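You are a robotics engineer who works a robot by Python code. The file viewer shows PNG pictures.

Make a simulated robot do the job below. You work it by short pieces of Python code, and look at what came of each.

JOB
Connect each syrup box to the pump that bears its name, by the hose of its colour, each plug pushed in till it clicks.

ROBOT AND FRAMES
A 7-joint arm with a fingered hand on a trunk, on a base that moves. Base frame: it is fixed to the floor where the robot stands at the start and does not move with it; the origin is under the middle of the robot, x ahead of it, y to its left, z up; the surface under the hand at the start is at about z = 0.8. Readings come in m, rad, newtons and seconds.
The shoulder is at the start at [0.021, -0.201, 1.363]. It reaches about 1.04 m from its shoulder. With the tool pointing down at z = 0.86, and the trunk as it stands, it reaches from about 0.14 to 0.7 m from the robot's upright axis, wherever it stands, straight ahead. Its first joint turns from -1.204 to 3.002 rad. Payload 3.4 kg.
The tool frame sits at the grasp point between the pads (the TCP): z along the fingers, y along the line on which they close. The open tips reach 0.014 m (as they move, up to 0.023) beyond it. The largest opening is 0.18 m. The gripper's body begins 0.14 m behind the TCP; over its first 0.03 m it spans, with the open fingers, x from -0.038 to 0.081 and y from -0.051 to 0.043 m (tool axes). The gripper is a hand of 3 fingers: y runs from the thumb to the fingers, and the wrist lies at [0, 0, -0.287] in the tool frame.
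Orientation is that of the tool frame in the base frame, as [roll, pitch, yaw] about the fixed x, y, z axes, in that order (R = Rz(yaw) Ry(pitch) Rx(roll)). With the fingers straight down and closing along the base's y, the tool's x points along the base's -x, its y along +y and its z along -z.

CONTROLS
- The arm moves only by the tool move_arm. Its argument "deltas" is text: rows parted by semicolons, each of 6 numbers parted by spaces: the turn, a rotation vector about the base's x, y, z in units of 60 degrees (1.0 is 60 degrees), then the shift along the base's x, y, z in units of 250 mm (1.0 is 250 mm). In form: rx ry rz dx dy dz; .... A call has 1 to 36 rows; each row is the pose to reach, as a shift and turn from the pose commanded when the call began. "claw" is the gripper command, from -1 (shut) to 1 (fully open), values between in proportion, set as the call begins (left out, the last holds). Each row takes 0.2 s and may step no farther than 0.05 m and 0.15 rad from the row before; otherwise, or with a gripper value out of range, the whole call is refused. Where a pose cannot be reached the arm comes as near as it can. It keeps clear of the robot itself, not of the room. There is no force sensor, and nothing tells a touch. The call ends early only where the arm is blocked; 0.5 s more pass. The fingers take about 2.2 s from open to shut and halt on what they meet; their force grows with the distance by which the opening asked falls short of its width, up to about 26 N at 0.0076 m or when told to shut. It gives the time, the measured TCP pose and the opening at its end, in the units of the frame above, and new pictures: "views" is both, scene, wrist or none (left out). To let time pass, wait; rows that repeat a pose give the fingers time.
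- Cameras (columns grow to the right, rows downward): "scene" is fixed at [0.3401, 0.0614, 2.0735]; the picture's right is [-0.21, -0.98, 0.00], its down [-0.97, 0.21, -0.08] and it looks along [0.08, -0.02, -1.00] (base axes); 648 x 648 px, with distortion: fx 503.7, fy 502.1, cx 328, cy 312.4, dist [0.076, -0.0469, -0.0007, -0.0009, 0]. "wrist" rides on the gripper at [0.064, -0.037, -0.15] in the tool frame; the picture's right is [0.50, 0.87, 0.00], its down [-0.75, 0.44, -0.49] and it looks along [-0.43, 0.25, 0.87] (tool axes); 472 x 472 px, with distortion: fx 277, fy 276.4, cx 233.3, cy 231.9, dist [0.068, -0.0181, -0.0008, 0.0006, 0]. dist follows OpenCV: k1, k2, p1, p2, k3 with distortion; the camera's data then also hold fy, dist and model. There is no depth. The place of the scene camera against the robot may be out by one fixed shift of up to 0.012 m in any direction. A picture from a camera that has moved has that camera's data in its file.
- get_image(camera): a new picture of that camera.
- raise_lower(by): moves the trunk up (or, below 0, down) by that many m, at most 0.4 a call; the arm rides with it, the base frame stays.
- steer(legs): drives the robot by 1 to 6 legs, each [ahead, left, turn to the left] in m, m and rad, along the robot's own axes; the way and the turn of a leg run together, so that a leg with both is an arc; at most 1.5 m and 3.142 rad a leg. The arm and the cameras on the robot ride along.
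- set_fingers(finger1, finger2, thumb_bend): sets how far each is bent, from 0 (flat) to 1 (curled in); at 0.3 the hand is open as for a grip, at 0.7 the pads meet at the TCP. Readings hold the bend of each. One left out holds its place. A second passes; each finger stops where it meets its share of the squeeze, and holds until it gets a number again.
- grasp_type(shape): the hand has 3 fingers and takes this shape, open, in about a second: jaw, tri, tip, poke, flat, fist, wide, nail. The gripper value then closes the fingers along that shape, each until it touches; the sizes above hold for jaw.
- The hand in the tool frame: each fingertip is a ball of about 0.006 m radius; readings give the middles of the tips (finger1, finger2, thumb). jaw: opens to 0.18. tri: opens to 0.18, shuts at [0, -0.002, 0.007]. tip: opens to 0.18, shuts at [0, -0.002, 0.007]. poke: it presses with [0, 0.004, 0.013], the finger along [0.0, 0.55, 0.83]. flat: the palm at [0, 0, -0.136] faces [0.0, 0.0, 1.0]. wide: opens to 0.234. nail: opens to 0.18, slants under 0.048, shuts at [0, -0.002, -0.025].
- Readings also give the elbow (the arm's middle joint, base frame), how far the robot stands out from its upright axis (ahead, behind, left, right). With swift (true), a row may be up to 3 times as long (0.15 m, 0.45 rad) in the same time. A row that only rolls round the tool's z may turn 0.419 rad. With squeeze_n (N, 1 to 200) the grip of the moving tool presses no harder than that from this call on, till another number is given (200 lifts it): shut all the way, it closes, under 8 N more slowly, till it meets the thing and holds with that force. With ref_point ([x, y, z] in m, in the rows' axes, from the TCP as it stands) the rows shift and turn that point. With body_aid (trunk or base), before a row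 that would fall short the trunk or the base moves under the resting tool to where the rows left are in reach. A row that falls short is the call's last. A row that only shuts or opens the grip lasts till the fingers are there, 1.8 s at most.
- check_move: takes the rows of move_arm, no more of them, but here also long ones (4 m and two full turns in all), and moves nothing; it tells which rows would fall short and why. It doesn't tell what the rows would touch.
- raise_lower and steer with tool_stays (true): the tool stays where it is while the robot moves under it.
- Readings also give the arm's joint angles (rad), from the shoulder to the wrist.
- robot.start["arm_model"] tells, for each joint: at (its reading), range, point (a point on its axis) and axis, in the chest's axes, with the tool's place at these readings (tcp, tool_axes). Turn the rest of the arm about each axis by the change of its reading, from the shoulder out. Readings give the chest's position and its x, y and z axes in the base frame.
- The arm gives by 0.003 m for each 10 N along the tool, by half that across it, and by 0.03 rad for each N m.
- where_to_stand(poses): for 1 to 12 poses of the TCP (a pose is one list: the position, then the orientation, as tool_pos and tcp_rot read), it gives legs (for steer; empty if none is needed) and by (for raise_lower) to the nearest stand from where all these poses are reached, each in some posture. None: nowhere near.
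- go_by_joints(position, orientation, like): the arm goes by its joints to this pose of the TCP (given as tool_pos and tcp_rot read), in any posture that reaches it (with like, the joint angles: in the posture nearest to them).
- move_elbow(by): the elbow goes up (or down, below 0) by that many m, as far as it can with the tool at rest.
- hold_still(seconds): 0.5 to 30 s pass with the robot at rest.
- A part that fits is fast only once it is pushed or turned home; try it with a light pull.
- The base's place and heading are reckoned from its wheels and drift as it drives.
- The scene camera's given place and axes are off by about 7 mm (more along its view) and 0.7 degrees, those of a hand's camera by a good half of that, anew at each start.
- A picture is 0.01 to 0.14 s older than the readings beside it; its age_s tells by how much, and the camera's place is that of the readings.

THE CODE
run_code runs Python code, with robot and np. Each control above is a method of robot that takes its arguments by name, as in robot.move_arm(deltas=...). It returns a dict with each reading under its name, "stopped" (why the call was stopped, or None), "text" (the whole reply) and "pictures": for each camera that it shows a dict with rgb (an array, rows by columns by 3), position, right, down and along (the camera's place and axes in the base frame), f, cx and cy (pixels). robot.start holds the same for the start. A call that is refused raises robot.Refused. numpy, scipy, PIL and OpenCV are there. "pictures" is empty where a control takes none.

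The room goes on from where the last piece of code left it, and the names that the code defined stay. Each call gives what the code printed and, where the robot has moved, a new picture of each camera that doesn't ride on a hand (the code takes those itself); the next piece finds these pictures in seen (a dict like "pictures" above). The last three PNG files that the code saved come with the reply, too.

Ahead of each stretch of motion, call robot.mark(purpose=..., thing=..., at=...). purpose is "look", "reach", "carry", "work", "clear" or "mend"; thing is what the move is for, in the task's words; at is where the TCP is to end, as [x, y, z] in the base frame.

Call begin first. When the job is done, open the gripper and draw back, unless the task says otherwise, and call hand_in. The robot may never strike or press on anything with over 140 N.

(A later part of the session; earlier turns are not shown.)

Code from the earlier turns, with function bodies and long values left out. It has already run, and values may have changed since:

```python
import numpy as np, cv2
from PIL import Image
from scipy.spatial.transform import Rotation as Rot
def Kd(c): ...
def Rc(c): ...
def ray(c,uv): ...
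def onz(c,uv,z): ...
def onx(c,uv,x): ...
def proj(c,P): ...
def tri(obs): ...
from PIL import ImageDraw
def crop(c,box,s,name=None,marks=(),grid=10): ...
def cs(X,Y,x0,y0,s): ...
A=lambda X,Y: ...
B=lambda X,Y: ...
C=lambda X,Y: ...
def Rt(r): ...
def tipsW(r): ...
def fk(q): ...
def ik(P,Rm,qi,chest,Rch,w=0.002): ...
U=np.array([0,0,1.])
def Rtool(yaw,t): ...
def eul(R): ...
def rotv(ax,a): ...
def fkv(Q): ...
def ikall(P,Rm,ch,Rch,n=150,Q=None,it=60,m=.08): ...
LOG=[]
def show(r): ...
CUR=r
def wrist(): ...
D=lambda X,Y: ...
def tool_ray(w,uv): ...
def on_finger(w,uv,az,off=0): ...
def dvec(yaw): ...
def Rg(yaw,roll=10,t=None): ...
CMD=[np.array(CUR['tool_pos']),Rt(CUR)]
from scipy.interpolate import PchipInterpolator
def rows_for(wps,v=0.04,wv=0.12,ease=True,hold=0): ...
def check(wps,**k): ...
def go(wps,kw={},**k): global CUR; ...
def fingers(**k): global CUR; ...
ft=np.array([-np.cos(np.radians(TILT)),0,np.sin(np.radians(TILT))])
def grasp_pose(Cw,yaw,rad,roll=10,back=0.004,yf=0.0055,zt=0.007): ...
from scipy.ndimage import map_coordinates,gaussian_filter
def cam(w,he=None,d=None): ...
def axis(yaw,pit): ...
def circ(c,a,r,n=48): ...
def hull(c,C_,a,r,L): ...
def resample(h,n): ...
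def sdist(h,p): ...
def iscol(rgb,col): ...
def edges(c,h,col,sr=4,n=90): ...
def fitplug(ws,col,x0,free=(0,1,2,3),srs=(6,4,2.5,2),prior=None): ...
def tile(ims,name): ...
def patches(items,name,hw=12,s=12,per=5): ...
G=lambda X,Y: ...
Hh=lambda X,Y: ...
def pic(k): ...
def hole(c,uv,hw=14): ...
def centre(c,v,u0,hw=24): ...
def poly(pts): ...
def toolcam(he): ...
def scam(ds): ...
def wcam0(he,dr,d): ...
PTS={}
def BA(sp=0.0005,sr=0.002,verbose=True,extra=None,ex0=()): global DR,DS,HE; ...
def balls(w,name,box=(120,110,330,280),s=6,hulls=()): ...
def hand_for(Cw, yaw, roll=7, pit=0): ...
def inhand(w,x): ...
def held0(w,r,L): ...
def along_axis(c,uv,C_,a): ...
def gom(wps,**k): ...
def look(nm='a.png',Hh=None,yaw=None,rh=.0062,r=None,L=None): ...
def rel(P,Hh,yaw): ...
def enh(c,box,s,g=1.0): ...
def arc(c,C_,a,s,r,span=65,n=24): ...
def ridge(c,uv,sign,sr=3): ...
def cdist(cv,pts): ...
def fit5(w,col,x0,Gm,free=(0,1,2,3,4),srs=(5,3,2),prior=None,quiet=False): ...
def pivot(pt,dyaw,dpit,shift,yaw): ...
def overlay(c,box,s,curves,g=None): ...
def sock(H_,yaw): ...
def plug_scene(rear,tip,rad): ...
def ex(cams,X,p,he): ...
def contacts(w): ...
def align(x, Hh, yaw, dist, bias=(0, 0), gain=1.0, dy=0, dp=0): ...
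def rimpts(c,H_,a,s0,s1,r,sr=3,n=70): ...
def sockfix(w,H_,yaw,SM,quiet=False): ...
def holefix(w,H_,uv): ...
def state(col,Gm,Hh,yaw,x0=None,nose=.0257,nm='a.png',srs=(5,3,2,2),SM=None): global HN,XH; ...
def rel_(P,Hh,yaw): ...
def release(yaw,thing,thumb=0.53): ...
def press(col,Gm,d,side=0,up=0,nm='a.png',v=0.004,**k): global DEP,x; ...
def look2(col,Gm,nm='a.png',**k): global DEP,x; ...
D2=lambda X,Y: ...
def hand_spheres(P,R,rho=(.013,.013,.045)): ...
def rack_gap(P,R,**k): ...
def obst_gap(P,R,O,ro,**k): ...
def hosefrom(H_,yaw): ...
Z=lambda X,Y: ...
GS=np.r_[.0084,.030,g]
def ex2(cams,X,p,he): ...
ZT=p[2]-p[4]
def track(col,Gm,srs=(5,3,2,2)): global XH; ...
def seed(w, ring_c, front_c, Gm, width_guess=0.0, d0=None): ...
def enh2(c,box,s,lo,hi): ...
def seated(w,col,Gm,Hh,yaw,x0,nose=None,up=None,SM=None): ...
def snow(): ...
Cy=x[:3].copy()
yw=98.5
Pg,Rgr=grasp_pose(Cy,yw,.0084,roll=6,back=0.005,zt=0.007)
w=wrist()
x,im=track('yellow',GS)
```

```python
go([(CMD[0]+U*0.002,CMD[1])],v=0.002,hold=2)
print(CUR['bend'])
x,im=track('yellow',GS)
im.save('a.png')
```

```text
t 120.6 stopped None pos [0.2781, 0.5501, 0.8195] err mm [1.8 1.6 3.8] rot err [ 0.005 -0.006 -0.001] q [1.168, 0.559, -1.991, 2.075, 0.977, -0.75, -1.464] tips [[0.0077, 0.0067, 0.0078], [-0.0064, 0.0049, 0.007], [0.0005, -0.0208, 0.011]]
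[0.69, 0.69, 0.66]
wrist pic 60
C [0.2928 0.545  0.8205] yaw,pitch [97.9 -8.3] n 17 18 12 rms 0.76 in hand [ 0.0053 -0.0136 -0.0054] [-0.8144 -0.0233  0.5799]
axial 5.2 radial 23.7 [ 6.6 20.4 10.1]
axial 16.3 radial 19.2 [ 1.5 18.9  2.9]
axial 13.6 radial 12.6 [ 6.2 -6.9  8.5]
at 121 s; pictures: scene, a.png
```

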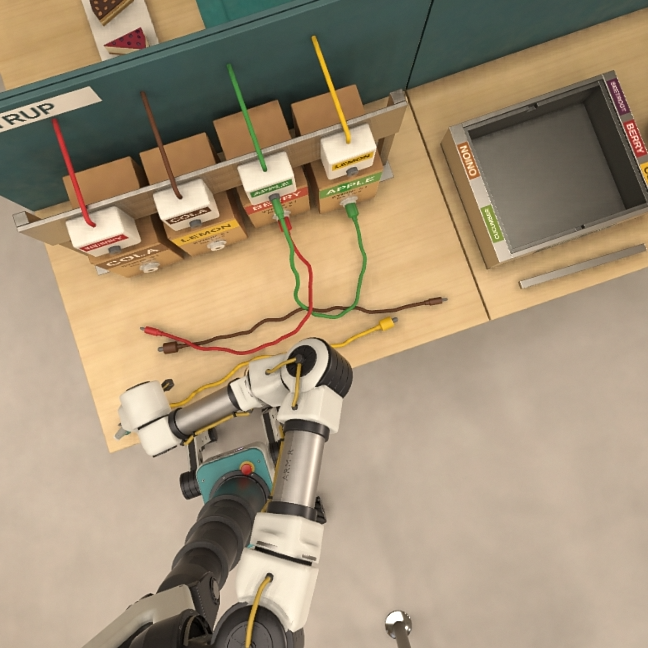

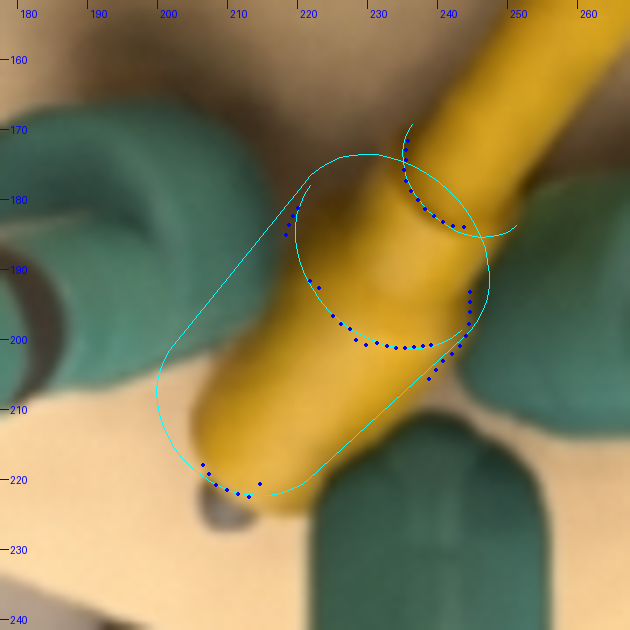

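```python
w=LOG[60]
c0=w['P']+w['R']@np.array([-0.0026,-0.0085,0.0105])
x,im=fit5(w,'yellow',[*c0,np.radians(99),0],GS,free=(0,1,3),srs=(4,3,2))
x,im=fit5(w,'yellow',x,GS,srs=(2,2));XH=inhand(w,x);contacts(w)
im.save('a.png')
print(CUR['text'][:900])
```

```text
C [0.2847 0.5577 0.8106] yaw,pitch [101.3   0. ] n 62 17 16 rms 0.89 in hand [-0.0021 -0.0085  0.0103] [-0.8858  0.0489  0.4615]
C [0.2837 0.5598 0.8083] yaw,pitch [100.5  -0.5] n 66 17 15 rms 0.86 in hand [-0.003  -0.008   0.0133] [-0.8824  0.0354  0.4691]
axial -11.5 radial 15.1 [ 0.6 15.1 -0.1]
axial 0.5 radial 14.7 [-2.9 12.9 -6.5]
axial -4.7 radial 12.7 [ -0.6 -12.6  -0.1]
time: 120.6
tool_pos: [0.2781, 0.5501, 0.8195]
tcp_rot: [3.031, 0.473, -1.474]
grip_width: 0.0136
shape: fingers
bend: [0.69, 0.69, 0.66]
fingertips: [[0.0077, 0.0067, 0.0078], [-0.0064, 0.0049, 0.007], [0.0005, -0.0208, 0.011]]
joint angles: [1.168, 0.559, -1.991, 2.075, 0.977, -0.75, -1.464]
elbow: [0.3145, 0.087, 1.2144]
joints allow a turn about the tool's z of: [5.585, -2.094]
trunk travel left (down, up): [-0.468, 0.074]
robot x, y, heading: [-0.0607, 0.4257, 0.118]
stands out: [0.427, 0.262, 0.256, 0.462]
chest position: [-0.0543, 0.4216, 1.3625]
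chest axes: [[0.9926, 0.1213, -0.0053], [-0.1213, 0.9926, 0.0034], [0.0057, -0.0027, 1.0]]
at 121 s; pictures: a.png
```

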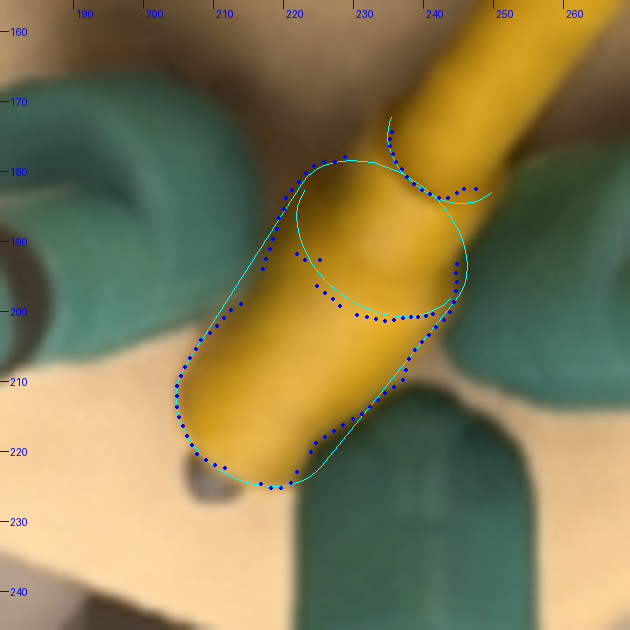

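```python
from scipy.ndimage import distance_transform_edt
_edges0=edges
def edges(c,h,col,sr=4,n=90):
    e=_edges0(c,h,col,sr,n)
    if col in('yellow','brown') and len(e):
        img=c['rgb'].astype(float);m=iscol(img.reshape(-1,3),'teal').reshape(img.shape[:2])|((img[...,1]>img[...,0]*.97)&(img.max(2)<130))
        dt=distance_transform_edt(~m);e=e[map_coordinates(dt,[e[:,1],e[:,0]],order=1)>3.2]
    return e
x,im=fit5(LOG[60],'yellow',x,GS,srs=(2,2));XH=inhand(LOG[60],x);contacts(LOG[60])
robot.mark(purpose='carry',thing='yellow hose, small plug to LEMON pump',at=[0.675,-0.062,1.058])
pt=np.array(CUR['tool_pos'])+Rt(CUR)@np.array(CUR['fingertips'][0])
Q=Rot.from_rotvec(dvec(yw)*np.radians(-3)).as_matrix()
P1,R1=pt+Q@(CMD[0]-pt),Q@CMD[1]
print('thumb rise',((Q-np.eye(3))@(Rt(CUR)@(np.array(CUR['fingertips'][2])-CUR['fingertips'][0])))[2])
def rowsof(ps): return '; '.join(' '.join('%.5f'%v for v in np.r_[Rot.from_matrix(r@CMD[1].T).as_rotvec()/np.radians(60),(p-CMD[0])/.25]) for p,r in ps)
def gorows(ps,**kw):
    global CUR
    r=robot.move_arm(deltas=rowsof(ps),**kw);CUR=r;CMD[0]=np.array(ps[-1][0],float);CMD[1]=ps[-1][1]
    print('t',r['time'],'stopped',r['stopped'],'pos',r['tool_pos'],'err mm',((np.array(r['tool_pos'])-CMD[0])*1e3).round(1),'bend',r['bend'],'tips',r['fingertips'])
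gorows([(P1,R1),(P1,R1),(P1+U*.001,R1),(P1+U*.003,R1),(P1+U*.007,R1),(P1+U*.012,R1)])
x,im=track('yellow',GS)
im.save('a.png')
```

```text
C [0.2852 0.5564 0.8113] yaw,pitch [101.2  -1.8] n 27 17 14 rms 0.48 in hand [-0.0012 -0.0087  0.009 ] [-0.8709  0.0449  0.4894]
axial -7.6 radial 16.1 [ 2.3 15.8  2.6]
axial 4.2 radial 14.1 [-1.6 13.4 -4. ]
axial -1.0 radial 12.3 [  0.8 -12.    2.5]
thumb rise 0.0014380978797867922
t 123.1 stopped None pos [0.2776, 0.5488, 0.8292] err mm [1.7 0.3 1.2] bend [0.68, 0.69, 0.69] tips [[0.0089, 0.0039, 0.0085], [-0.0066, 0.0043, 0.0082], [0.0003, -0.0201, 0.0127]]
wrist pic 61
C [0.2848 0.5561 0.8185] yaw,pitch [105.4  -2.7] n 25 21 15 rms 0.42 in hand [-0.0009 -0.0087  0.0119] [-0.8594  0.1197  0.4971]
axial -8.6 radial 13.9 [ 2.4 13.7  0.8]
axial 4.7 radial 14.0 [-1.7 12.5 -6. ]
axial -2.0 radial 11.3 [ -0.5 -11.1   1.8]
at 123 s; pictures: scene, a.png
```

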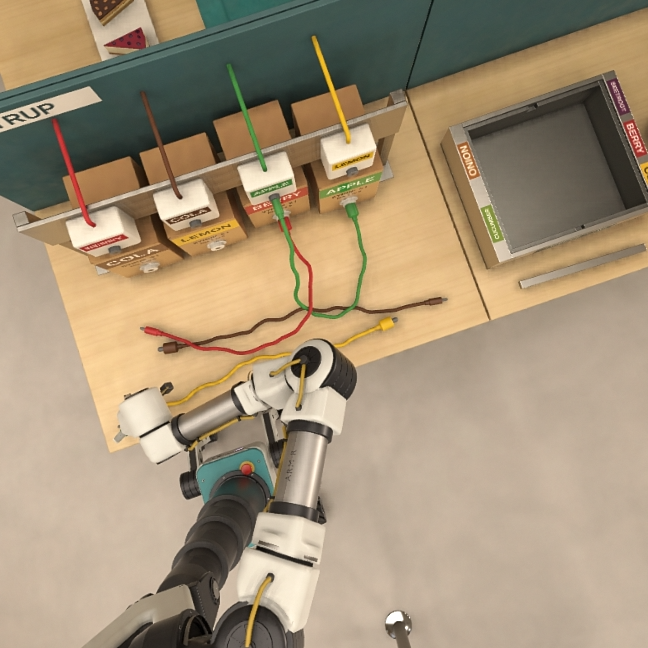

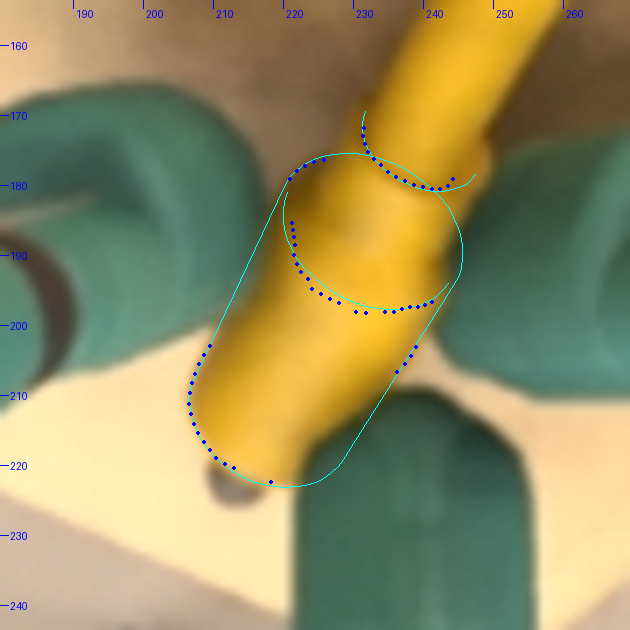

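```python
for i in range(8,48):
    w=LOG[i]
    if 'tips' in w: print(i,w['P'],w['tips'].round(4).tolist())
ims=[crop(cam(LOG[i]),(170,145,280,255),4) for i in (45,46,47,59,60,61)]
W=Image.new('RGB',(1320,880))
for k,im in enumerate(ims): W.paste(im,((k%3)*440,(k//3)*440))
W.save('a.png')
```

```text
8 [0.6808 0.1128 0.8549] [[0.0132, -0.0011, 0.0063], [0.0009, 0.0025, 0.0051], [0.0003, -0.0306, 0.011]]
9 [0.6834 0.1123 0.8544] [[0.0138, -0.0009, 0.0072], [0.0036, 0.0023, 0.0045], [0.0003, -0.0306, 0.011]]
10 [0.6785 0.1098 0.8528] [[0.0108, 0.0029, 0.0072], [-0.005, 0.0062, 0.0062], [0.0003, -0.0271, 0.0116]]
11 [0.6757 0.1103 0.8535] [[0.0099, 0.0022, 0.0074], [-0.0063, 0.0064, 0.0067], [0.0003, -0.0271, 0.0116]]
12 [0.6732 0.1105 0.8582] [[0.0122, 0.0038, 0.0071], [-0.0078, 0.0068, 0.0068], [0.0003, -0.0518, 0.0098]]
13 [0.5021 0.268  0.9713] [[0.0107, 0.0056, 0.0068], [-0.0115, 0.0073, 0.0067], [-0.0004, -0.0454, 0.0078]]
14 [0.4393 0.511  0.8761] [[0.0107, 0.0056, 0.0068], [-0.0115, 0.0073, 0.0067], [-0.0004, -0.0454, 0.0078]]
15 [0.429  0.5316 0.824 ] [[0.0107, 0.0056, 0.0068], [-0.0115, 0.0073, 0.0067], [-0.0004, -0.0454, 0.0078]]
16 [0.4291 0.5317 0.8239] [[0.0081, 0.0083, 0.0082], [-0.0086, 0.0074, 0.0079], [-0.0003, -0.0262, 0.0061]]
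17 [ 0.6298 -0.069   0.86  ] [[0.0054, 0.0062, 0.0069], [-0.0078, 0.0058, 0.007], [-0.0003, -0.0275, 0.0057]]
18 [ 0.6527 -0.063   0.8577] [[0.0054, 0.0062, 0.0069], [-0.0078, 0.0058, 0.007], [-0.0003, -0.0275, 0.0057]]
19 [ 0.6612 -0.0636  0.8588] [[0.0058, 0.0062, 0.0064], [-0.0081, 0.0047, 0.0064], [-0.0003, -0.0275, 0.0057]]
20 [ 0.6653 -0.063   0.8592] [[0.0058, 0.0062, 0.0064], [-0.0081, 0.0047, 0.0064], [-0.0003, -0.0275, 0.0057]]
21 [ 0.6674 -0.0632  0.8592] [[0.0058, 0.0062, 0.0064], [-0.0075, 0.0055, 0.0068], [-0.0003, -0.0275, 0.0057]]
22 [ 0.67   -0.0634  0.8589] [[0.007, 0.0069, 0.0085], [-0.0068, 0.0062, 0.0064], [-0.0001, -0.027, 0.0057]]
23 [ 0.6657 -0.0622  0.859 ] [[0.0055, 0.0061, 0.007], [-0.0083, 0.0051, 0.0062], [0.0001, -0.0285, 0.0055]]
24 [ 0.6764 -0.0617  0.8604] [[0.0079, 0.0075, 0.0081], [-0.0038, 0.0056, 0.0059], [0.0002, -0.027, 0.006]]
25 [ 0.6769 -0.0618  0.8607] [[0.0079, 0.0075, 0.0081], [-0.0038, 0.0056, 0.0059], [0.0002, -0.027, 0.006]]
26 [ 0.675  -0.0621  0.8586] [[0.0061, 0.0066, 0.0065], [-0.0061, 0.0041, 0.0077], [0.0, -0.0283, 0.0068]]
27 [0.644  0.1018 0.9045] [[0.0107, 0.0062, 0.0069], [-0.0114, 0.0073, 0.0074], [0.0002, -0.0452, 0.0076]]
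28 [0.6621 0.1064 0.8586] [[0.0102, 0.0041, 0.0081], [-0.0087, 0.0069, 0.0078], [0.0, -0.0268, 0.0064]]
29 [0.6681 0.1029 0.8583] [[0.0145, 0.009, 0.0086], [-0.0058, 0.0102, 0.0082], [0.0, -0.0229, 0.0049]]
30 [0.6685 0.1026 0.8594] [[0.0148, 0.0093, 0.0088], [-0.0052, 0.0106, 0.0079], [0.0, -0.0229, 0.0049]]
31 [0.6728 0.1019 0.8608] [[0.0155, 0.0102, 0.0091], [-0.0061, 0.0107, 0.0089], [-0.0004, -0.0217, 0.0048]]
32 [0.6683 0.1007 0.8601] [[0.0098, 0.0097, 0.009], [-0.0103, 0.0112, 0.0085], [-0.0008, -0.022, 0.0064]]
33 [0.6658 0.1024 0.8603] [[0.0083, 0.0091, 0.0087], [-0.0125, 0.0083, 0.0075], [0.0004, -0.0243, 0.0063]]
34 [0.6407 0.024  0.8758] [[0.0112, 0.0061, 0.0081], [-0.0109, 0.0059, 0.0074], [-0.0002, -0.0401, 0.0067]]
35 [0.6563 0.0221 0.8196] [[0.0179, 0.0094, 0.007], [-0.0165, 0.0102, 0.0071], [-0.0003, -0.0216, 0.0075]]
36 [0.655  0.0214 0.8177] [[0.0041, 0.0037, 0.0082], [-0.0105, 0.0061, 0.0091], [0.0001, -0.0061, 0.0093]]
37 [0.521  0.0293 0.8177] [[0.0041, 0.0037, 0.0082], [-0.0095, 0.0046, 0.008], [0.0001, -0.0036, 0.0064]]
38 [ 0.6074 -0.0037  0.8625] [[0.0112, 0.006, 0.0076], [-0.0106, 0.0066, 0.0072], [0.0001, -0.0368, 0.0067]]
39 [0.5935 0.1785 0.8622] [[0.0112, 0.006, 0.0076], [-0.0106, 0.0066, 0.0072], [0.0001, -0.0368, 0.0067]]
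40 [0.609  0.1912 0.819 ] [[0.0112, 0.006, 0.0076], [-0.0106, 0.0066, 0.0072], [0.0001, -0.0368, 0.0067]]
41 [0.6071 0.1918 0.8166] [[0.0082, 0.004, 0.0073], [-0.0073, 0.0039, 0.0064], [-0.0003, -0.0216, 0.0049]]
42 [0.6057 0.1014 1.0604] [[0.0071, 0.0049, 0.0067], [-0.008, 0.0043, 0.0077], [0.0003, -0.011, 0.0027]]
43 [0.5887 0.1821 0.8522] [[0.0104, 0.0061, 0.007], [-0.013, 0.0072, 0.008], [0.0007, -0.0364, 0.0071]]
44 [0.6004 0.1935 0.8181] [[0.0104, 0.0061, 0.007], [-0.013, 0.0072, 0.008], [-0.0005, -0.0349, 0.0073]]
45 [0.6001 0.1931 0.8155] [[0.0032, 0.0064, 0.0072], [-0.0126, 0.0066, 0.009], [0.0001, -0.0176, 0.0046]]
46 [0.6025 0.191  0.8287] [[0.0073, 0.0078, 0.0076], [-0.0086, 0.0099, 0.0086], [0.0001, -0.015, 0.0027]]
47 [0.5909 0.1865 0.8785] [[0.0101, 0.0003, 0.007], [-0.0073, 0.0042, 0.0086], [-0.0002, -0.0204, 0.0046]]
at 123 s; pictures: a.png
```

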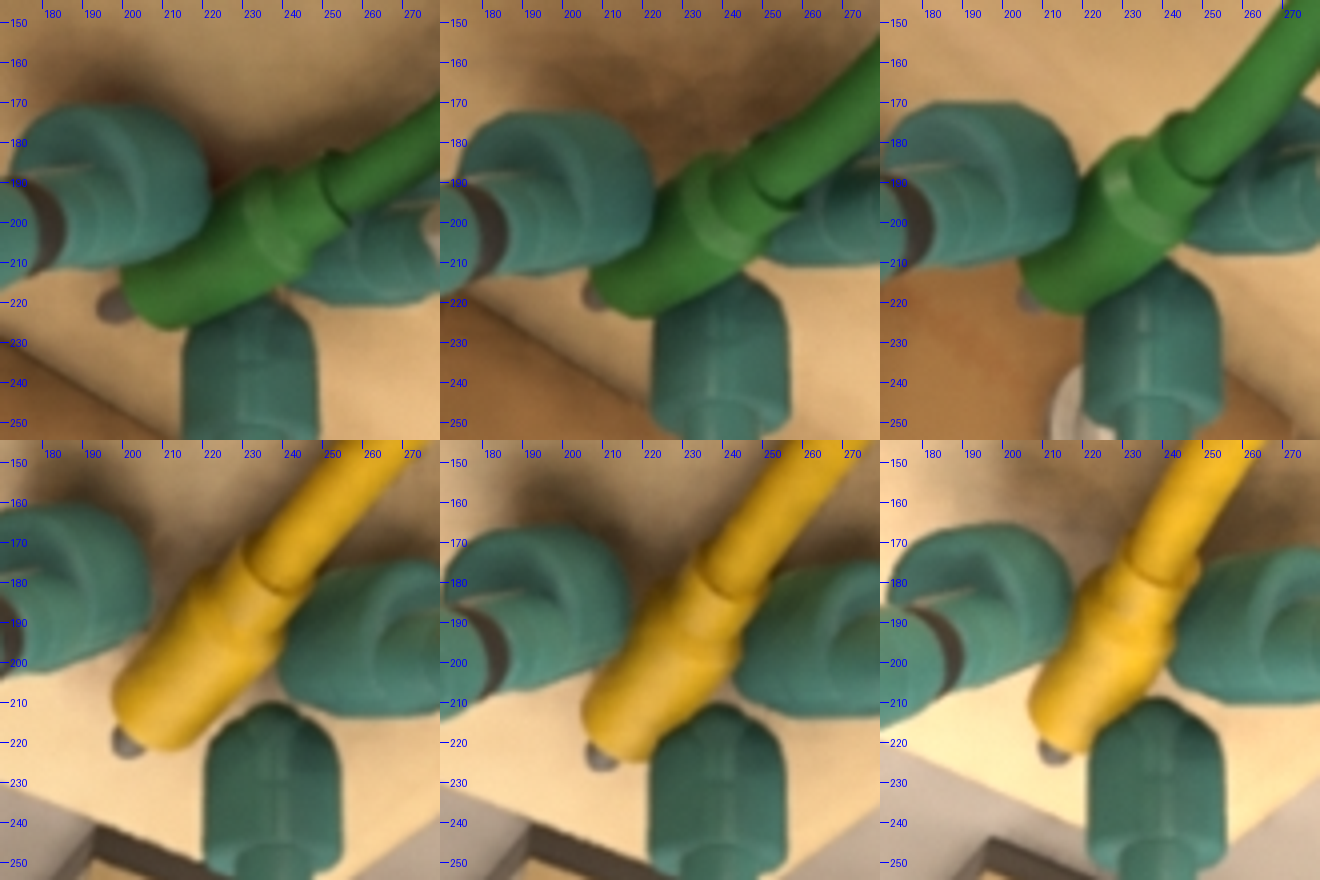

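```python
Pc,Rc_=CMD[0].copy(),CMD[1].copy()
Qz=Rot.from_rotvec(U*np.radians(-8)).as_matrix()
go([(Pc+np.array([0.035,-0.02,0.05]),Qz@Rc_)],v=0.02)
x,im=track('yellow',GS);print(CUR['bend'])
tile([im,crop(cam(LOG[-1]),(150,125,300,275),4)],'a.png')
```

```text
t 124.7 stopped None pos [0.3111, 0.5288, 0.8777] err mm [ 0.2  0.3 -0.3] rot err [-0.002  0.008  0.004] q [1.239, 0.663, -1.943, 2.203, 0.932, -0.824, -1.314] tips [[0.0089, 0.0032, 0.0083], [-0.0066, 0.0043, 0.0082], [0.0, -0.0222, 0.0139]]
wrist pic 62
C [0.3197 0.5354 0.8666] yaw,pitch [98.7 -2.5] n 23 21 15 rms 0.51 in hand [-0.001  -0.0093  0.0123] [-0.8587  0.1367  0.4939]
axial -8.8 radial 13.9 [ 2.4 13.7  0.3]
axial 4.6 radial 14.6 [-1.6 13.  -6.4]
axial -1.8 radial 12.9 [ -0.6 -12.6   2.5]
[0.69, 0.69, 0.69]
at 125 s; pictures: scene, a.png
```

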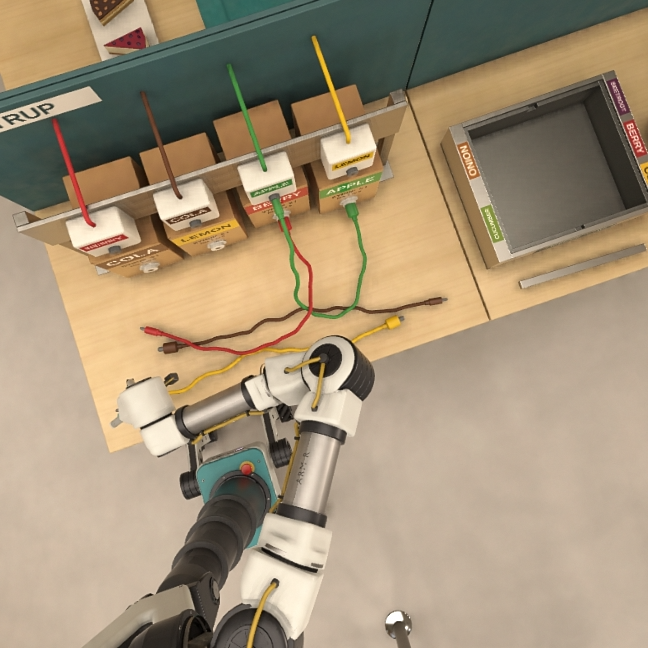

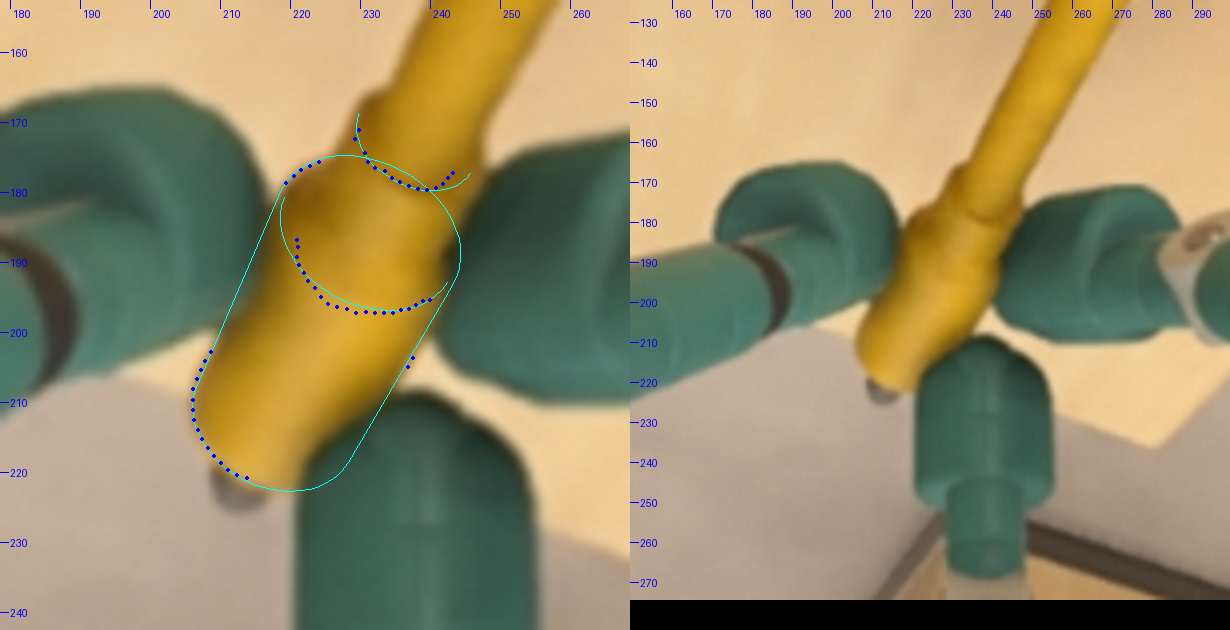

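```python
from scipy.optimize import minimize
import time
def rod_solve(X,fix,Lg,ds,mass,rad,Xp=None,Nn=None,mu=0.7,obst=None,it=400):
    # X nodes, fix mask; units: weight per length = 1
    EI=Lg**3;free=~fix;ks=60.;kc=60.
    def f(v):
        Y=X.copy();Y[free]=v.reshape(-1,3);G=np.zeros_like(Y)
        e=np.diff(Y,axis=0);l=np.linalg.norm(e,axis=1);t=e/l[:,None]
        E=.5*ks*((l-ds)**2).sum()*4;g=ks*4*(l-ds)[:,None]*t
        d=t[1:]-t[:-1];E+=.5*EI/ds*(d**2).sum();gt=np.zeros_like(t);gt[1:]+=EI/ds*d;gt[:-1]-=EI/ds*d
        g+=(gt-(gt*t).sum(1)[:,None]*t)/l[:,None];G[1:]+=g;G[:-1]-=g
        E+=(mass*Y[:,2]).sum();G[:,2]+=mass
        pen=np.maximum(ZT+rad-Y[:,2],0);E+=.5*kc*(pen**2).sum();G[:,2]-=kc*pen
        if Nn is not None:
            u=(Y-Xp)[:,:2];s=np.sqrt((u**2).sum(1)+.0004**2);E+=mu*(Nn*s).sum();G[:,:2]+=mu*(Nn/s)[:,None]*u
        if obst is not None:
            Dv=Y[:,None]-obst[None];dd=np.linalg.norm(Dv,axis=2);j=dd.argmin(1);k=np.arange(len(Y));p=np.maximum(.016-dd[k,j],0)
            E+=.5*kc*(p**2).sum();G-=kc*(p/dd[k,j])[:,None]*Dv[k,j]
        return E,G[free].ravel()
    r=minimize(f,X[free].ravel(),jac=True,method='L-BFGS-B',options=dict(maxiter=it,ftol=1e-13,gtol=1e-5));Y=X.copy();Y[free]=r.x.reshape(-1,3)
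    return Y,kc*np.maximum(ZT+rad-Y[:,2],0)
def resamp3(P,n):
    s=np.r_[0,np.cumsum(np.linalg.norm(np.diff(P,axis=0),axis=1))];return np.array([np.interp(np.linspace(0,s[-1],n),s,P[:,k]) for k in range(3)]).T
def loop(Hb,Hs,Lg,L=.62,n=32,obst=None,via=None):
    ds=L/(n-1);a=dvec(7.5);A=Hb-a*.043;B=Hs-a*.043
    mid=[A-a*.15,(A+B)/2-a*.25,B-a*.15] if via is None else via
    X=resamp3(np.array([A,*mid,B]),n);X=np.r_[[A+a*ds],X,[B+a*ds]];fix=np.zeros(len(X),bool);fix[[0,1,-2,-1]]=True
    return rod_solve(X,fix,Lg,ds,np.full(len(X),ds),np.full(len(X),.0045),obst=obst,it=3000)[0]
sc=snow();im=crop(sc,(240,170,400,330),6);d=ImageDraw.Draw(im)
for Lg,col in((.06,'blue'),(.09,'cyan'),(.13,'magenta'),(.2,'black')):
    t0=time.time();Y=loop(PTS['apHole'],PTS['apPump'],Lg);uv=proj(sc,Y);d.line([((q[0]-239.5)*6,(q[1]-169.5)*6) for q in uv],fill=col,width=2)
    print(Lg,round(time.time()-t0,2),Y[Y[:,0].argmin()])
im.save('a.png')
im=crop(cam(LOG[56]),(150,0,472,250),4);d=ImageDraw.Draw(im)
for Lg,col in((.06,'blue'),(.09,'cyan'),(.13,'magenta'),(.2,'black')):
    Y=loop(PTS['apHole'],PTS['apPump'],Lg);uv=proj(cam(LOG[56]),Y[-10:]);d.line([((q[0]-149.5)*4,(q[1]+.5)*4) for q in uv],fill=col,width=2)
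im.save('b.png')
```

```text
0.06 0.19 [0.4723 0.0059 0.8054]
0.09 0.15 [0.4555 0.0159 0.8051]
0.13 0.24 [0.4369 0.0449 0.835 ]
0.2 0.37 [0.4172 0.0198 0.9016]
at 125 s; pictures: a.png, b.png
```

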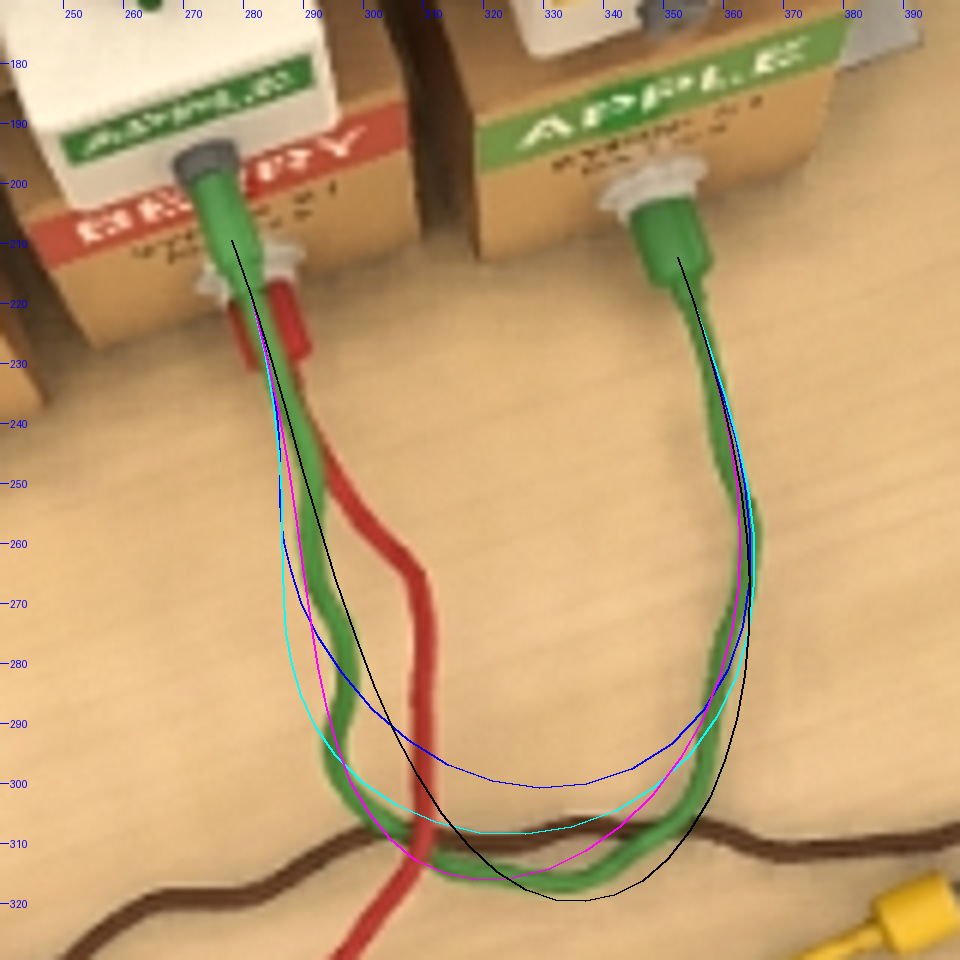

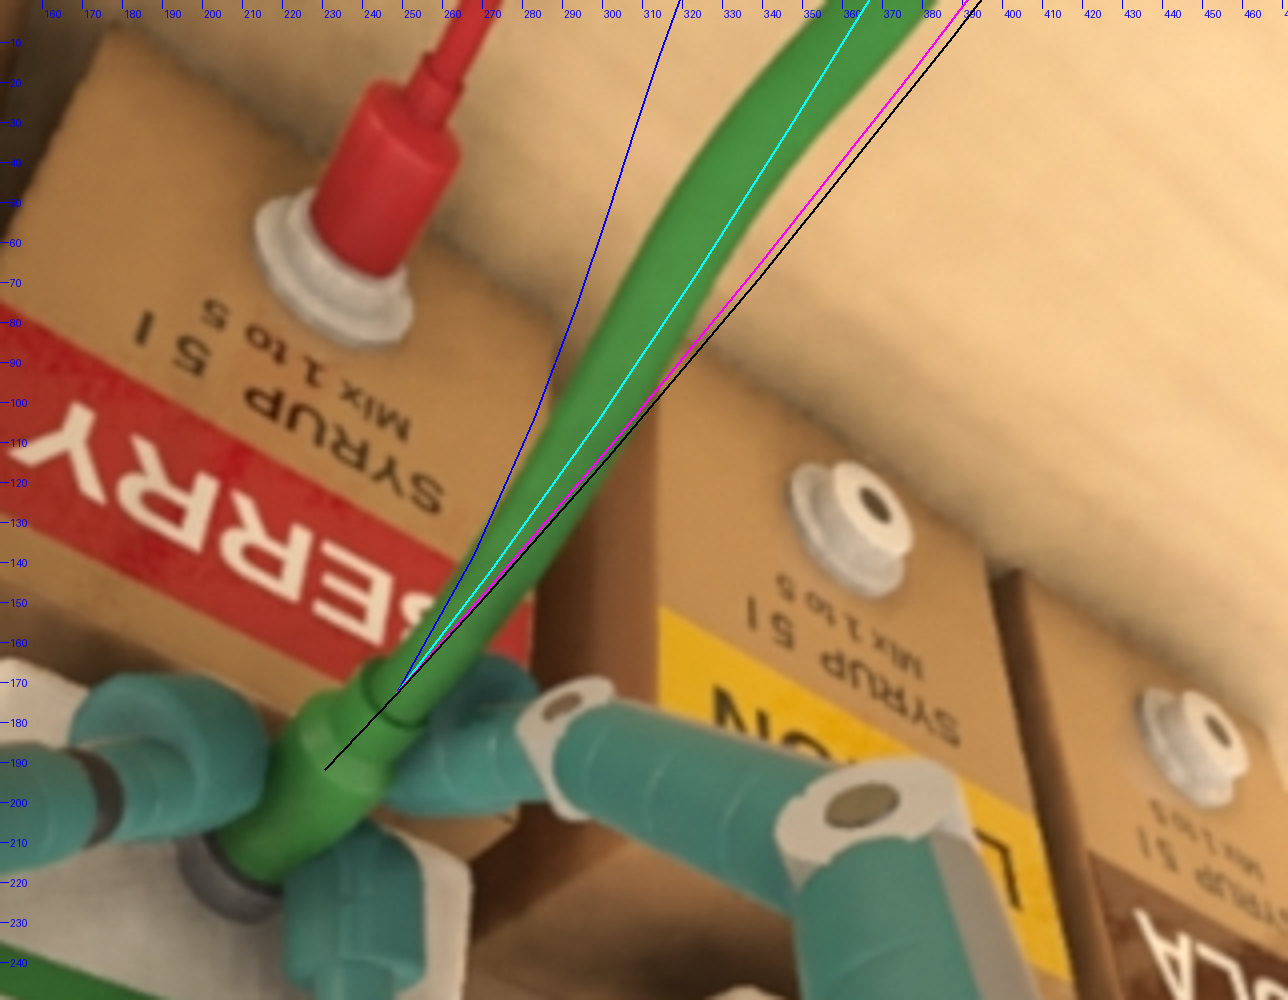

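```python
GL=resamp3(loop(PTS['apHole'],PTS['apPump'],.125),130)
redpx=[(285,232,.849),(297,252,.85),(309,266,.855),(310,290,.865),(310,312,.868),(296,331,.86),(270,344,.84),(240,352,.82),(205,348,.818),(175,337,.817),(150,330,.81)]
RL=resamp3(np.array([onz(sc,p_[:2],p_[2]) for p_ in redpx]),130)
def simcarry(X0,path,Lg,mu,mend,rend,obst,step=.02):
    # X0: nodes from the held plug's neck to the free plug; path: list of (centre,yaw)
    n=len(X0);ds=np.linalg.norm(np.diff(X0,axis=0),axis=1).mean();c0,y0=path[0]
    X=np.r_[[X0[0]+dvec(y0)*ds],X0];fix=np.zeros(n+1,bool);fix[:2]=True
    mass=np.full(n+1,ds);mass[-2:]+=mend/2;rad=np.full(n+1,.0045);rad[-2:]=rend
    N=np.where(X[:,2]<ZT+rad+.004,mass,0);out=[]
    P=np.array([p[0] for p in path]);Yw=np.array([p[1] for p in path]);s=np.r_[0,np.cumsum(np.linalg.norm(np.diff(P,axis=0),axis=1)+1e-3*abs(np.diff(Yw)))]
    for t in np.linspace(0,s[-1],int(s[-1]/step)+2):
        c=PchipInterpolator(s,P)(t);yy=np.interp(t,s,Yw);Xp=X.copy();dl=c-dvec(yy)*.028-X[1]
        X=X+dl*np.linspace(1,0,n+1)[:,None]**2;X[1]=c-dvec(yy)*.028;X[0]=X[1]+dvec(yy)*ds
        X,N2=rod_solve(X,fix,Lg,ds,mass,rad,Xp,N,mu,obst,it=500);N=N2;out.append(X.copy())
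    return out
def draw(outs,nm='a.png',box=(60,150,540,470),s=2):
    ims=[]
    for out in outs:
        im=crop(sc,box,s,grid=40);d=ImageDraw.Draw(im);T=lambda uv:[((q[0]-box[0]+.5)*s,(q[1]-box[1]+.5)*s) for q in uv]
        for k in range(0,len(out),5): d.line(T(proj(sc,out[k])),fill=(0,120,255))
        d.line(T(proj(sc,out[-1])),fill=(255,0,255),width=3);d.line(T(proj(sc,np.array([o[-1] for o in out]))),fill=(0,0,0),width=2);ims.append(im)
    W=Image.new('RGB',(ims[0].width*2,ims[0].height*((len(ims)+1)//2)))
    for k,im in enumerate(ims): W.paste(im,((k%2)*im.width,(k//2)*im.height))
    W.resize((W.width*3//4,W.height*3//4)).save(nm)
edge=lambda p:(p-np.array([0.2588,0.2708,0]))@dvec(7.5)
c0=x[:3].copy();X0=resamp3(np.array([c0-dvec(97)*.028,[.33,.35,.82],[.35,.2,.806],[.37,0.0,.808],[.386,-.125,.8146]]),33)
print(np.linalg.norm(np.diff(X0,axis=0),axis=1).sum())
He=PTS['lePump']-dvec(7.5)*.016
paths={'A':[(c0,97),([.38,.48,1.05],80),([.45,.28,1.13],50),([.52,.05,1.13],20),([.61,-.075,1.07],7.5),(He,7.5)],
'B':[(c0,97),([.40,.48,1.10],70),([.50,.30,1.22],35),([.55,.08,1.20],15),([.62,-.07,1.08],7.5),(He,7.5)],
'C':[(c0,97),([.42,.45,1.0],60),([.53,.28,1.11],20),([.57,.08,1.13],7.5),([.62,-.07,1.07],7.5),(He,7.5)],
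'D':[(c0,97),([.38,.50,1.15],80),([.45,.32,1.30],50),([.52,.05,1.28],20),([.61,-.075,1.10],7.5),(He,7.5)]}
OB=np.r_[GL,RL];outs=[]
for k,pth in paths.items():
    t0=time.time();o=simcarry(X0,[(np.array(a,float),b) for a,b in pth],.125,.7,.25,.0134,OB);outs.append(o)
    e=o[-1][-1]-o[-1][-2];print(k,round(time.time()-t0,1),'end',o[-1][-1],'yaw',np.degrees(np.arctan2(e[1],e[0])).round(),'min edge',min(edge(q[-1]) for q in o).round(3))
draw(outs)
```

```text
0.6435473295022013
A 9.3 end [ 0.3865 -0.1257  0.8126] yaw -80.0 min edge 0.074
B 10.2 end [ 0.3834 -0.12    0.8127] yaw -92.0 min edge 0.072
C 10.3 end [ 0.3861 -0.1272  0.8127] yaw -79.0 min edge 0.074
D 15.5 end [ 0.3817 -0.0814  0.8127] yaw -90.0 min edge 0.074
at 125 s; pictures: a.png
```

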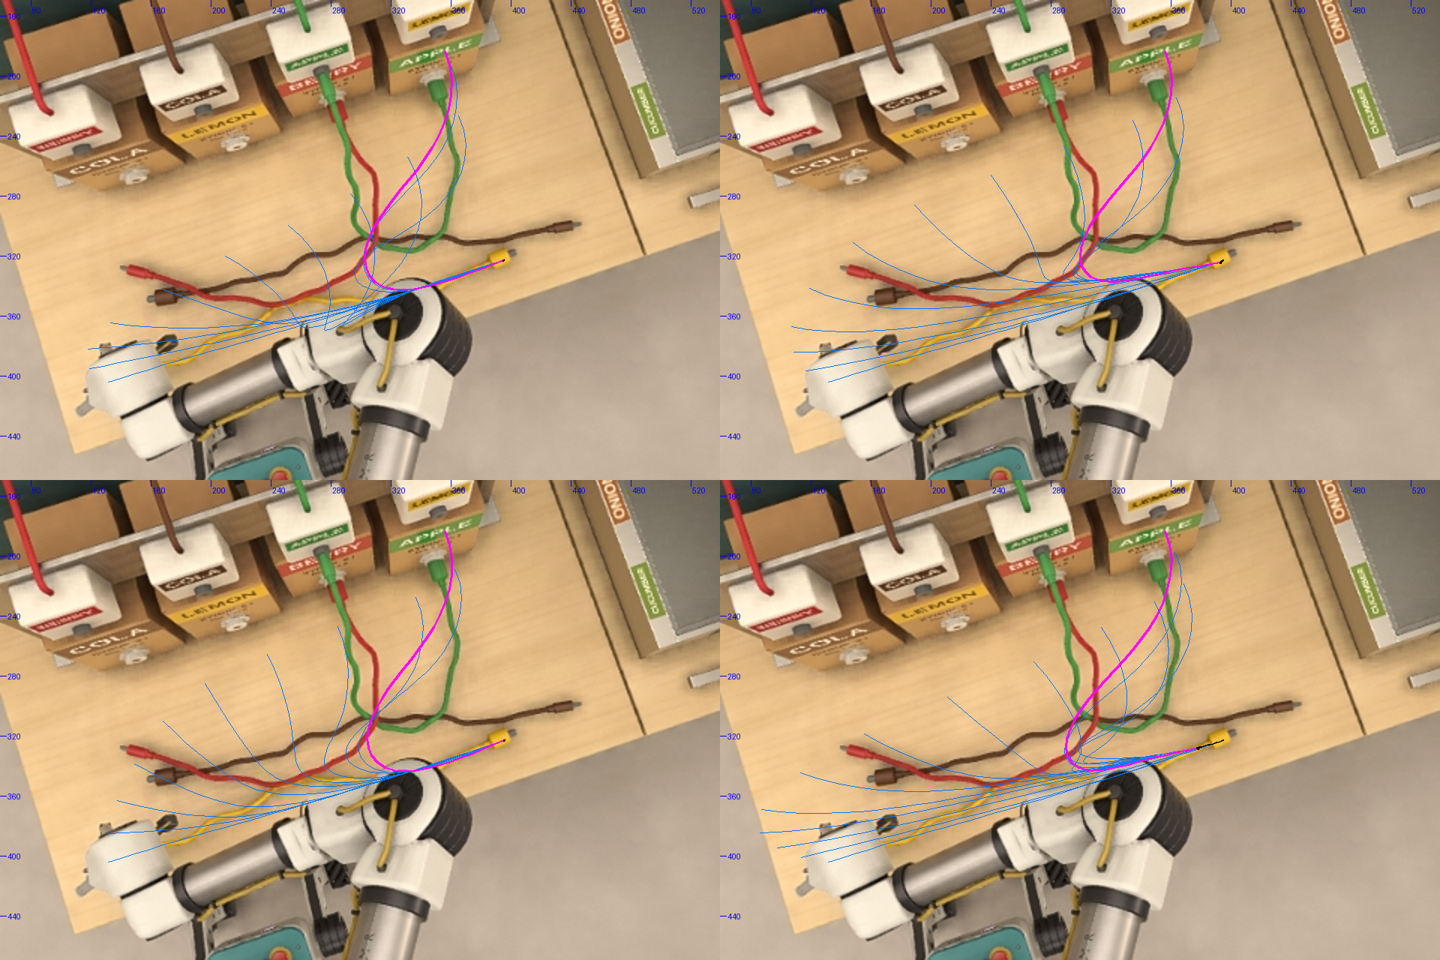

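```python
outs=[]
for k,pth in paths.items():
    t0=time.time();o=simcarry(X0,[(np.array(a,float),b) for a,b in pth],.15,.3,.15,.0134,OB);outs.append(o)
    e=o[-1][-1]-o[-1][-2];print(k,round(time.time()-t0,1),'end',o[-1][-1],'yaw',np.degrees(np.arctan2(e[1],e[0])).round(),'min edge',min(edge(q[-1]) for q in o).round(3))
draw(outs)
```

```text
A 13.3 end [ 0.1574 -0.2258  0.8133] yaw -135.0 min edge -0.165
B 14.3 end [ 0.0898 -0.1236  0.8133] yaw -166.0 min edge -0.219
C 11.2 end [ 0.1339 -0.1722  0.8133] yaw -145.0 min edge -0.182
D 16.4 end [0.196  0.0468 0.8133] yaw 128.0 min edge -0.092
at 125 s; pictures: a.png
```

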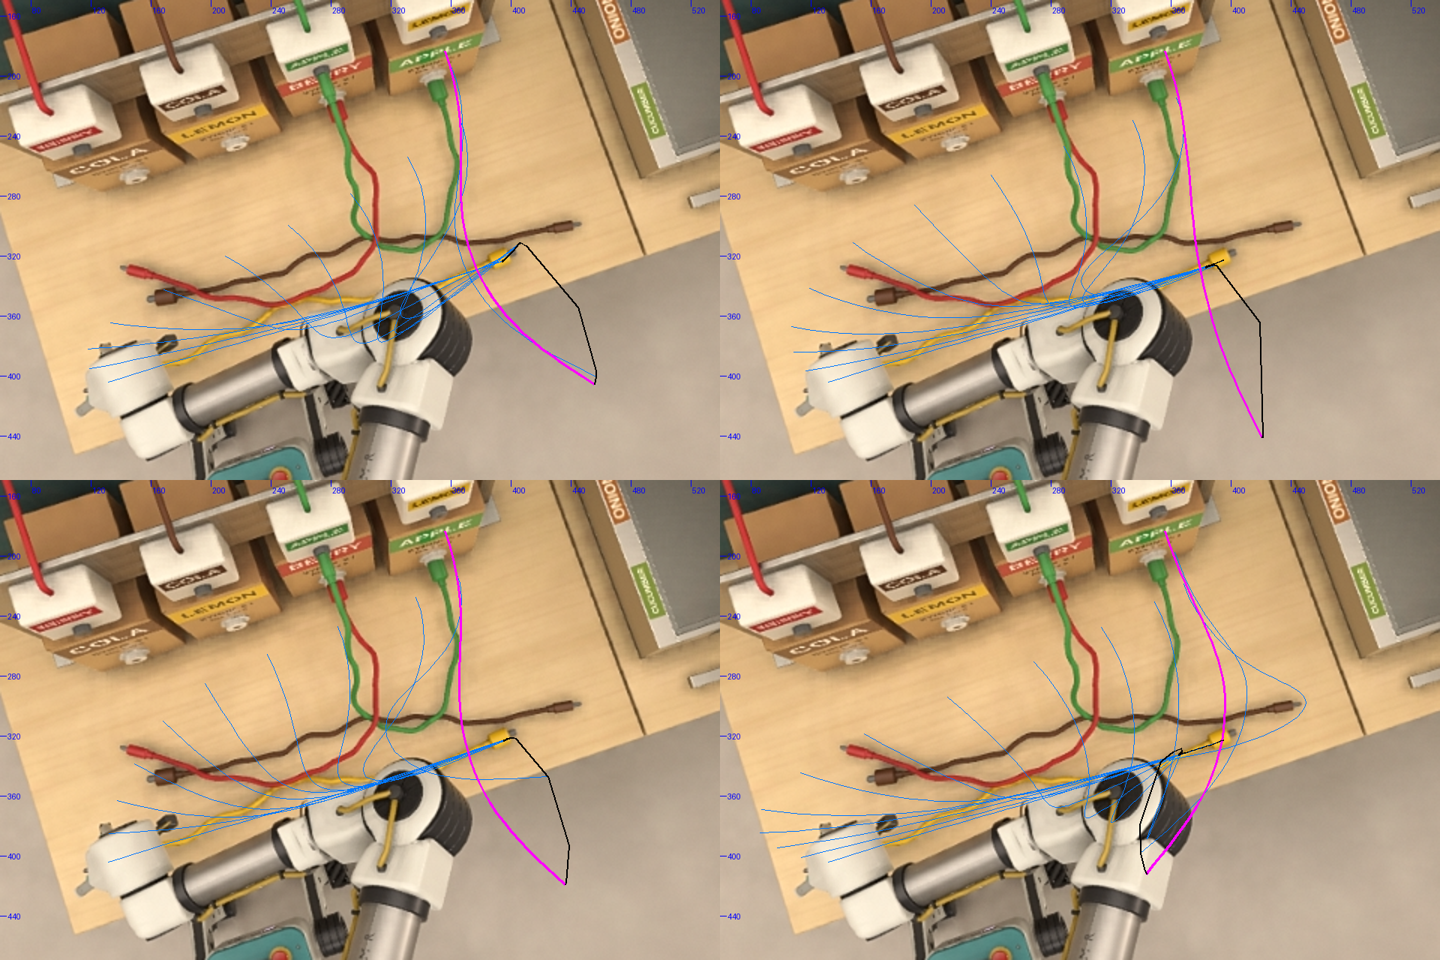

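```python
for i in (34,38,39,40,43,44):
    a=LOG[i]['R']@ft;print(i,LOG[i]['P'],np.degrees(np.arctan2(a[1],a[0])).round())
a=LOG[44]['R']@ft;yg=np.degrees(np.arctan2(a[1],a[0]));cg=np.array([*LOG[44]['P'][:2],.8096])+dvec(yg)*.008
n=33;ds=.645/32;A=PTS['apHole']-dvec(7.5)*.043
X=resamp3(np.array([A,A-dvec(7.5)*.15-U*.03,[.43,.03,.806],cg-dvec(yg)*.13,cg]),n);X=np.r_[[A+dvec(7.5)*ds],X];X[-2]=cg-dvec(yg)*ds
fix=np.zeros(n+1,bool);fix[[0,1,-2,-1]]=True;mass=np.full(n+1,ds);mass[-2:]+=.04;rad=np.full(n+1,.0045);rad[-2:]=.0084
for Lg in(.11,.13,.15):
    Y,N=rod_solve(X,fix,Lg,ds,mass,rad,it=3000);f2=fix.copy();f2[-2:]=False;N[-2:]=mass[-2:];res=[]
    for mu in(.2,.3,.4,.5,.7,1.):
        Z=Y.copy();N_=N.copy()
        for k in range(6): Z,N_=rod_solve(Z,f2,Lg,ds,mass,rad,Z.copy(),N_,mu,it=600)
        res.append((mu,round(np.linalg.norm(Z[-1]-Y[-1]),3)))
    print(Lg,res)
```

```text
34 [0.6407 0.024  0.8758] -3.0
38 [ 0.6074 -0.0037  0.8625] -26.0
39 [0.5935 0.1785 0.8622] 30.0
40 [0.609  0.1912 0.819 ] 32.0
43 [0.5887 0.1821 0.8522] 28.0
44 [0.6004 0.1935 0.8181] 28.0
0.11 [(0.2, np.float64(0.075)), (0.3, np.float64(0.002)), (0.4, np.float64(0.001)), (0.5, np.float64(0.001)), (0.7, np.float64(0.001)), (1.0, np.float64(0.001))]
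0.13 [(0.2, np.float64(0.307)), (0.3, np.float64(0.143)), (0.4, np.float64(0.033)), (0.5, np.float64(0.003)), (0.7, np.float64(0.001)), (1.0, np.float64(0.001))]
0.15 [(0.2, np.float64(0.38)), (0.3, np.float64(0.355)), (0.4, np.float64(0.235)), (0.5, np.float64(0.12)), (0.7, np.float64(0.013)), (1.0, np.float64(0.002))]
at 125 s; pictures: none, as the robot has not moved
```

```python
paths['E']=[(c0,97),([.42,.40,.95],70),([.46,.22,1.06],45),([.50,.03,1.10],25),([.60,-.08,1.07],7.5),(He,7.5)]
paths['F']=[(c0,97),([.45,.50,1.10],70),([.55,.36,1.24],35),([.60,.10,1.20],10),([.63,-.07,1.08],7.5),(He,7.5)]
for me in(.15,.25):
  outs=[]
  for k,pth in paths.items():
    if k=='D': continue
    t0=time.time();o=simcarry(X0,[(np.array(a,float),b) for a,b in pth],.13,.45,me,.0134,OB,step=.03);outs.append(o)
    e=o[-1][-1]-o[-1][-2];print(me,k,round(time.time()-t0,1),'end',o[-1][-1],'yaw',np.degrees(np.arctan2(e[1],e[0])).round(),'min edge',min(edge(q[-1]) for q in o).round(3))
  if me==.15: draw(outs)
```

```text
0.15 A 8.0 end [ 0.3872 -0.1283  0.8135] yaw -76.0 min edge 0.074
0.15 B 8.5 end [ 0.3822 -0.1054  0.8135] yaw -78.0 min edge 0.072
0.15 C 7.1 end [ 0.3857 -0.1295  0.8135] yaw -77.0 min edge 0.074
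0.15 E 8.3 end [ 0.3976 -0.1793  0.8135] yaw -73.0 min edge 0.074
0.15 F 9.2 end [ 0.3795 -0.0671  0.8134] yaw -77.0 min edge 0.073
0.25 A 8.2 end [ 0.3873 -0.127   0.8127] yaw -77.0 min edge 0.074
0.25 B 8.9 end [ 0.3838 -0.1126  0.8126] yaw -83.0 min edge 0.073
0.25 C 7.2 end [ 0.3862 -0.1282  0.8126] yaw -77.0 min edge 0.074
0.25 E 8.2 end [ 0.3944 -0.1641  0.8126] yaw -77.0 min edge 0.074
0.25 F 9.4 end [ 0.3827 -0.079   0.8125] yaw -81.0 min edge 0.073
at 125 s; pictures: a.png
```

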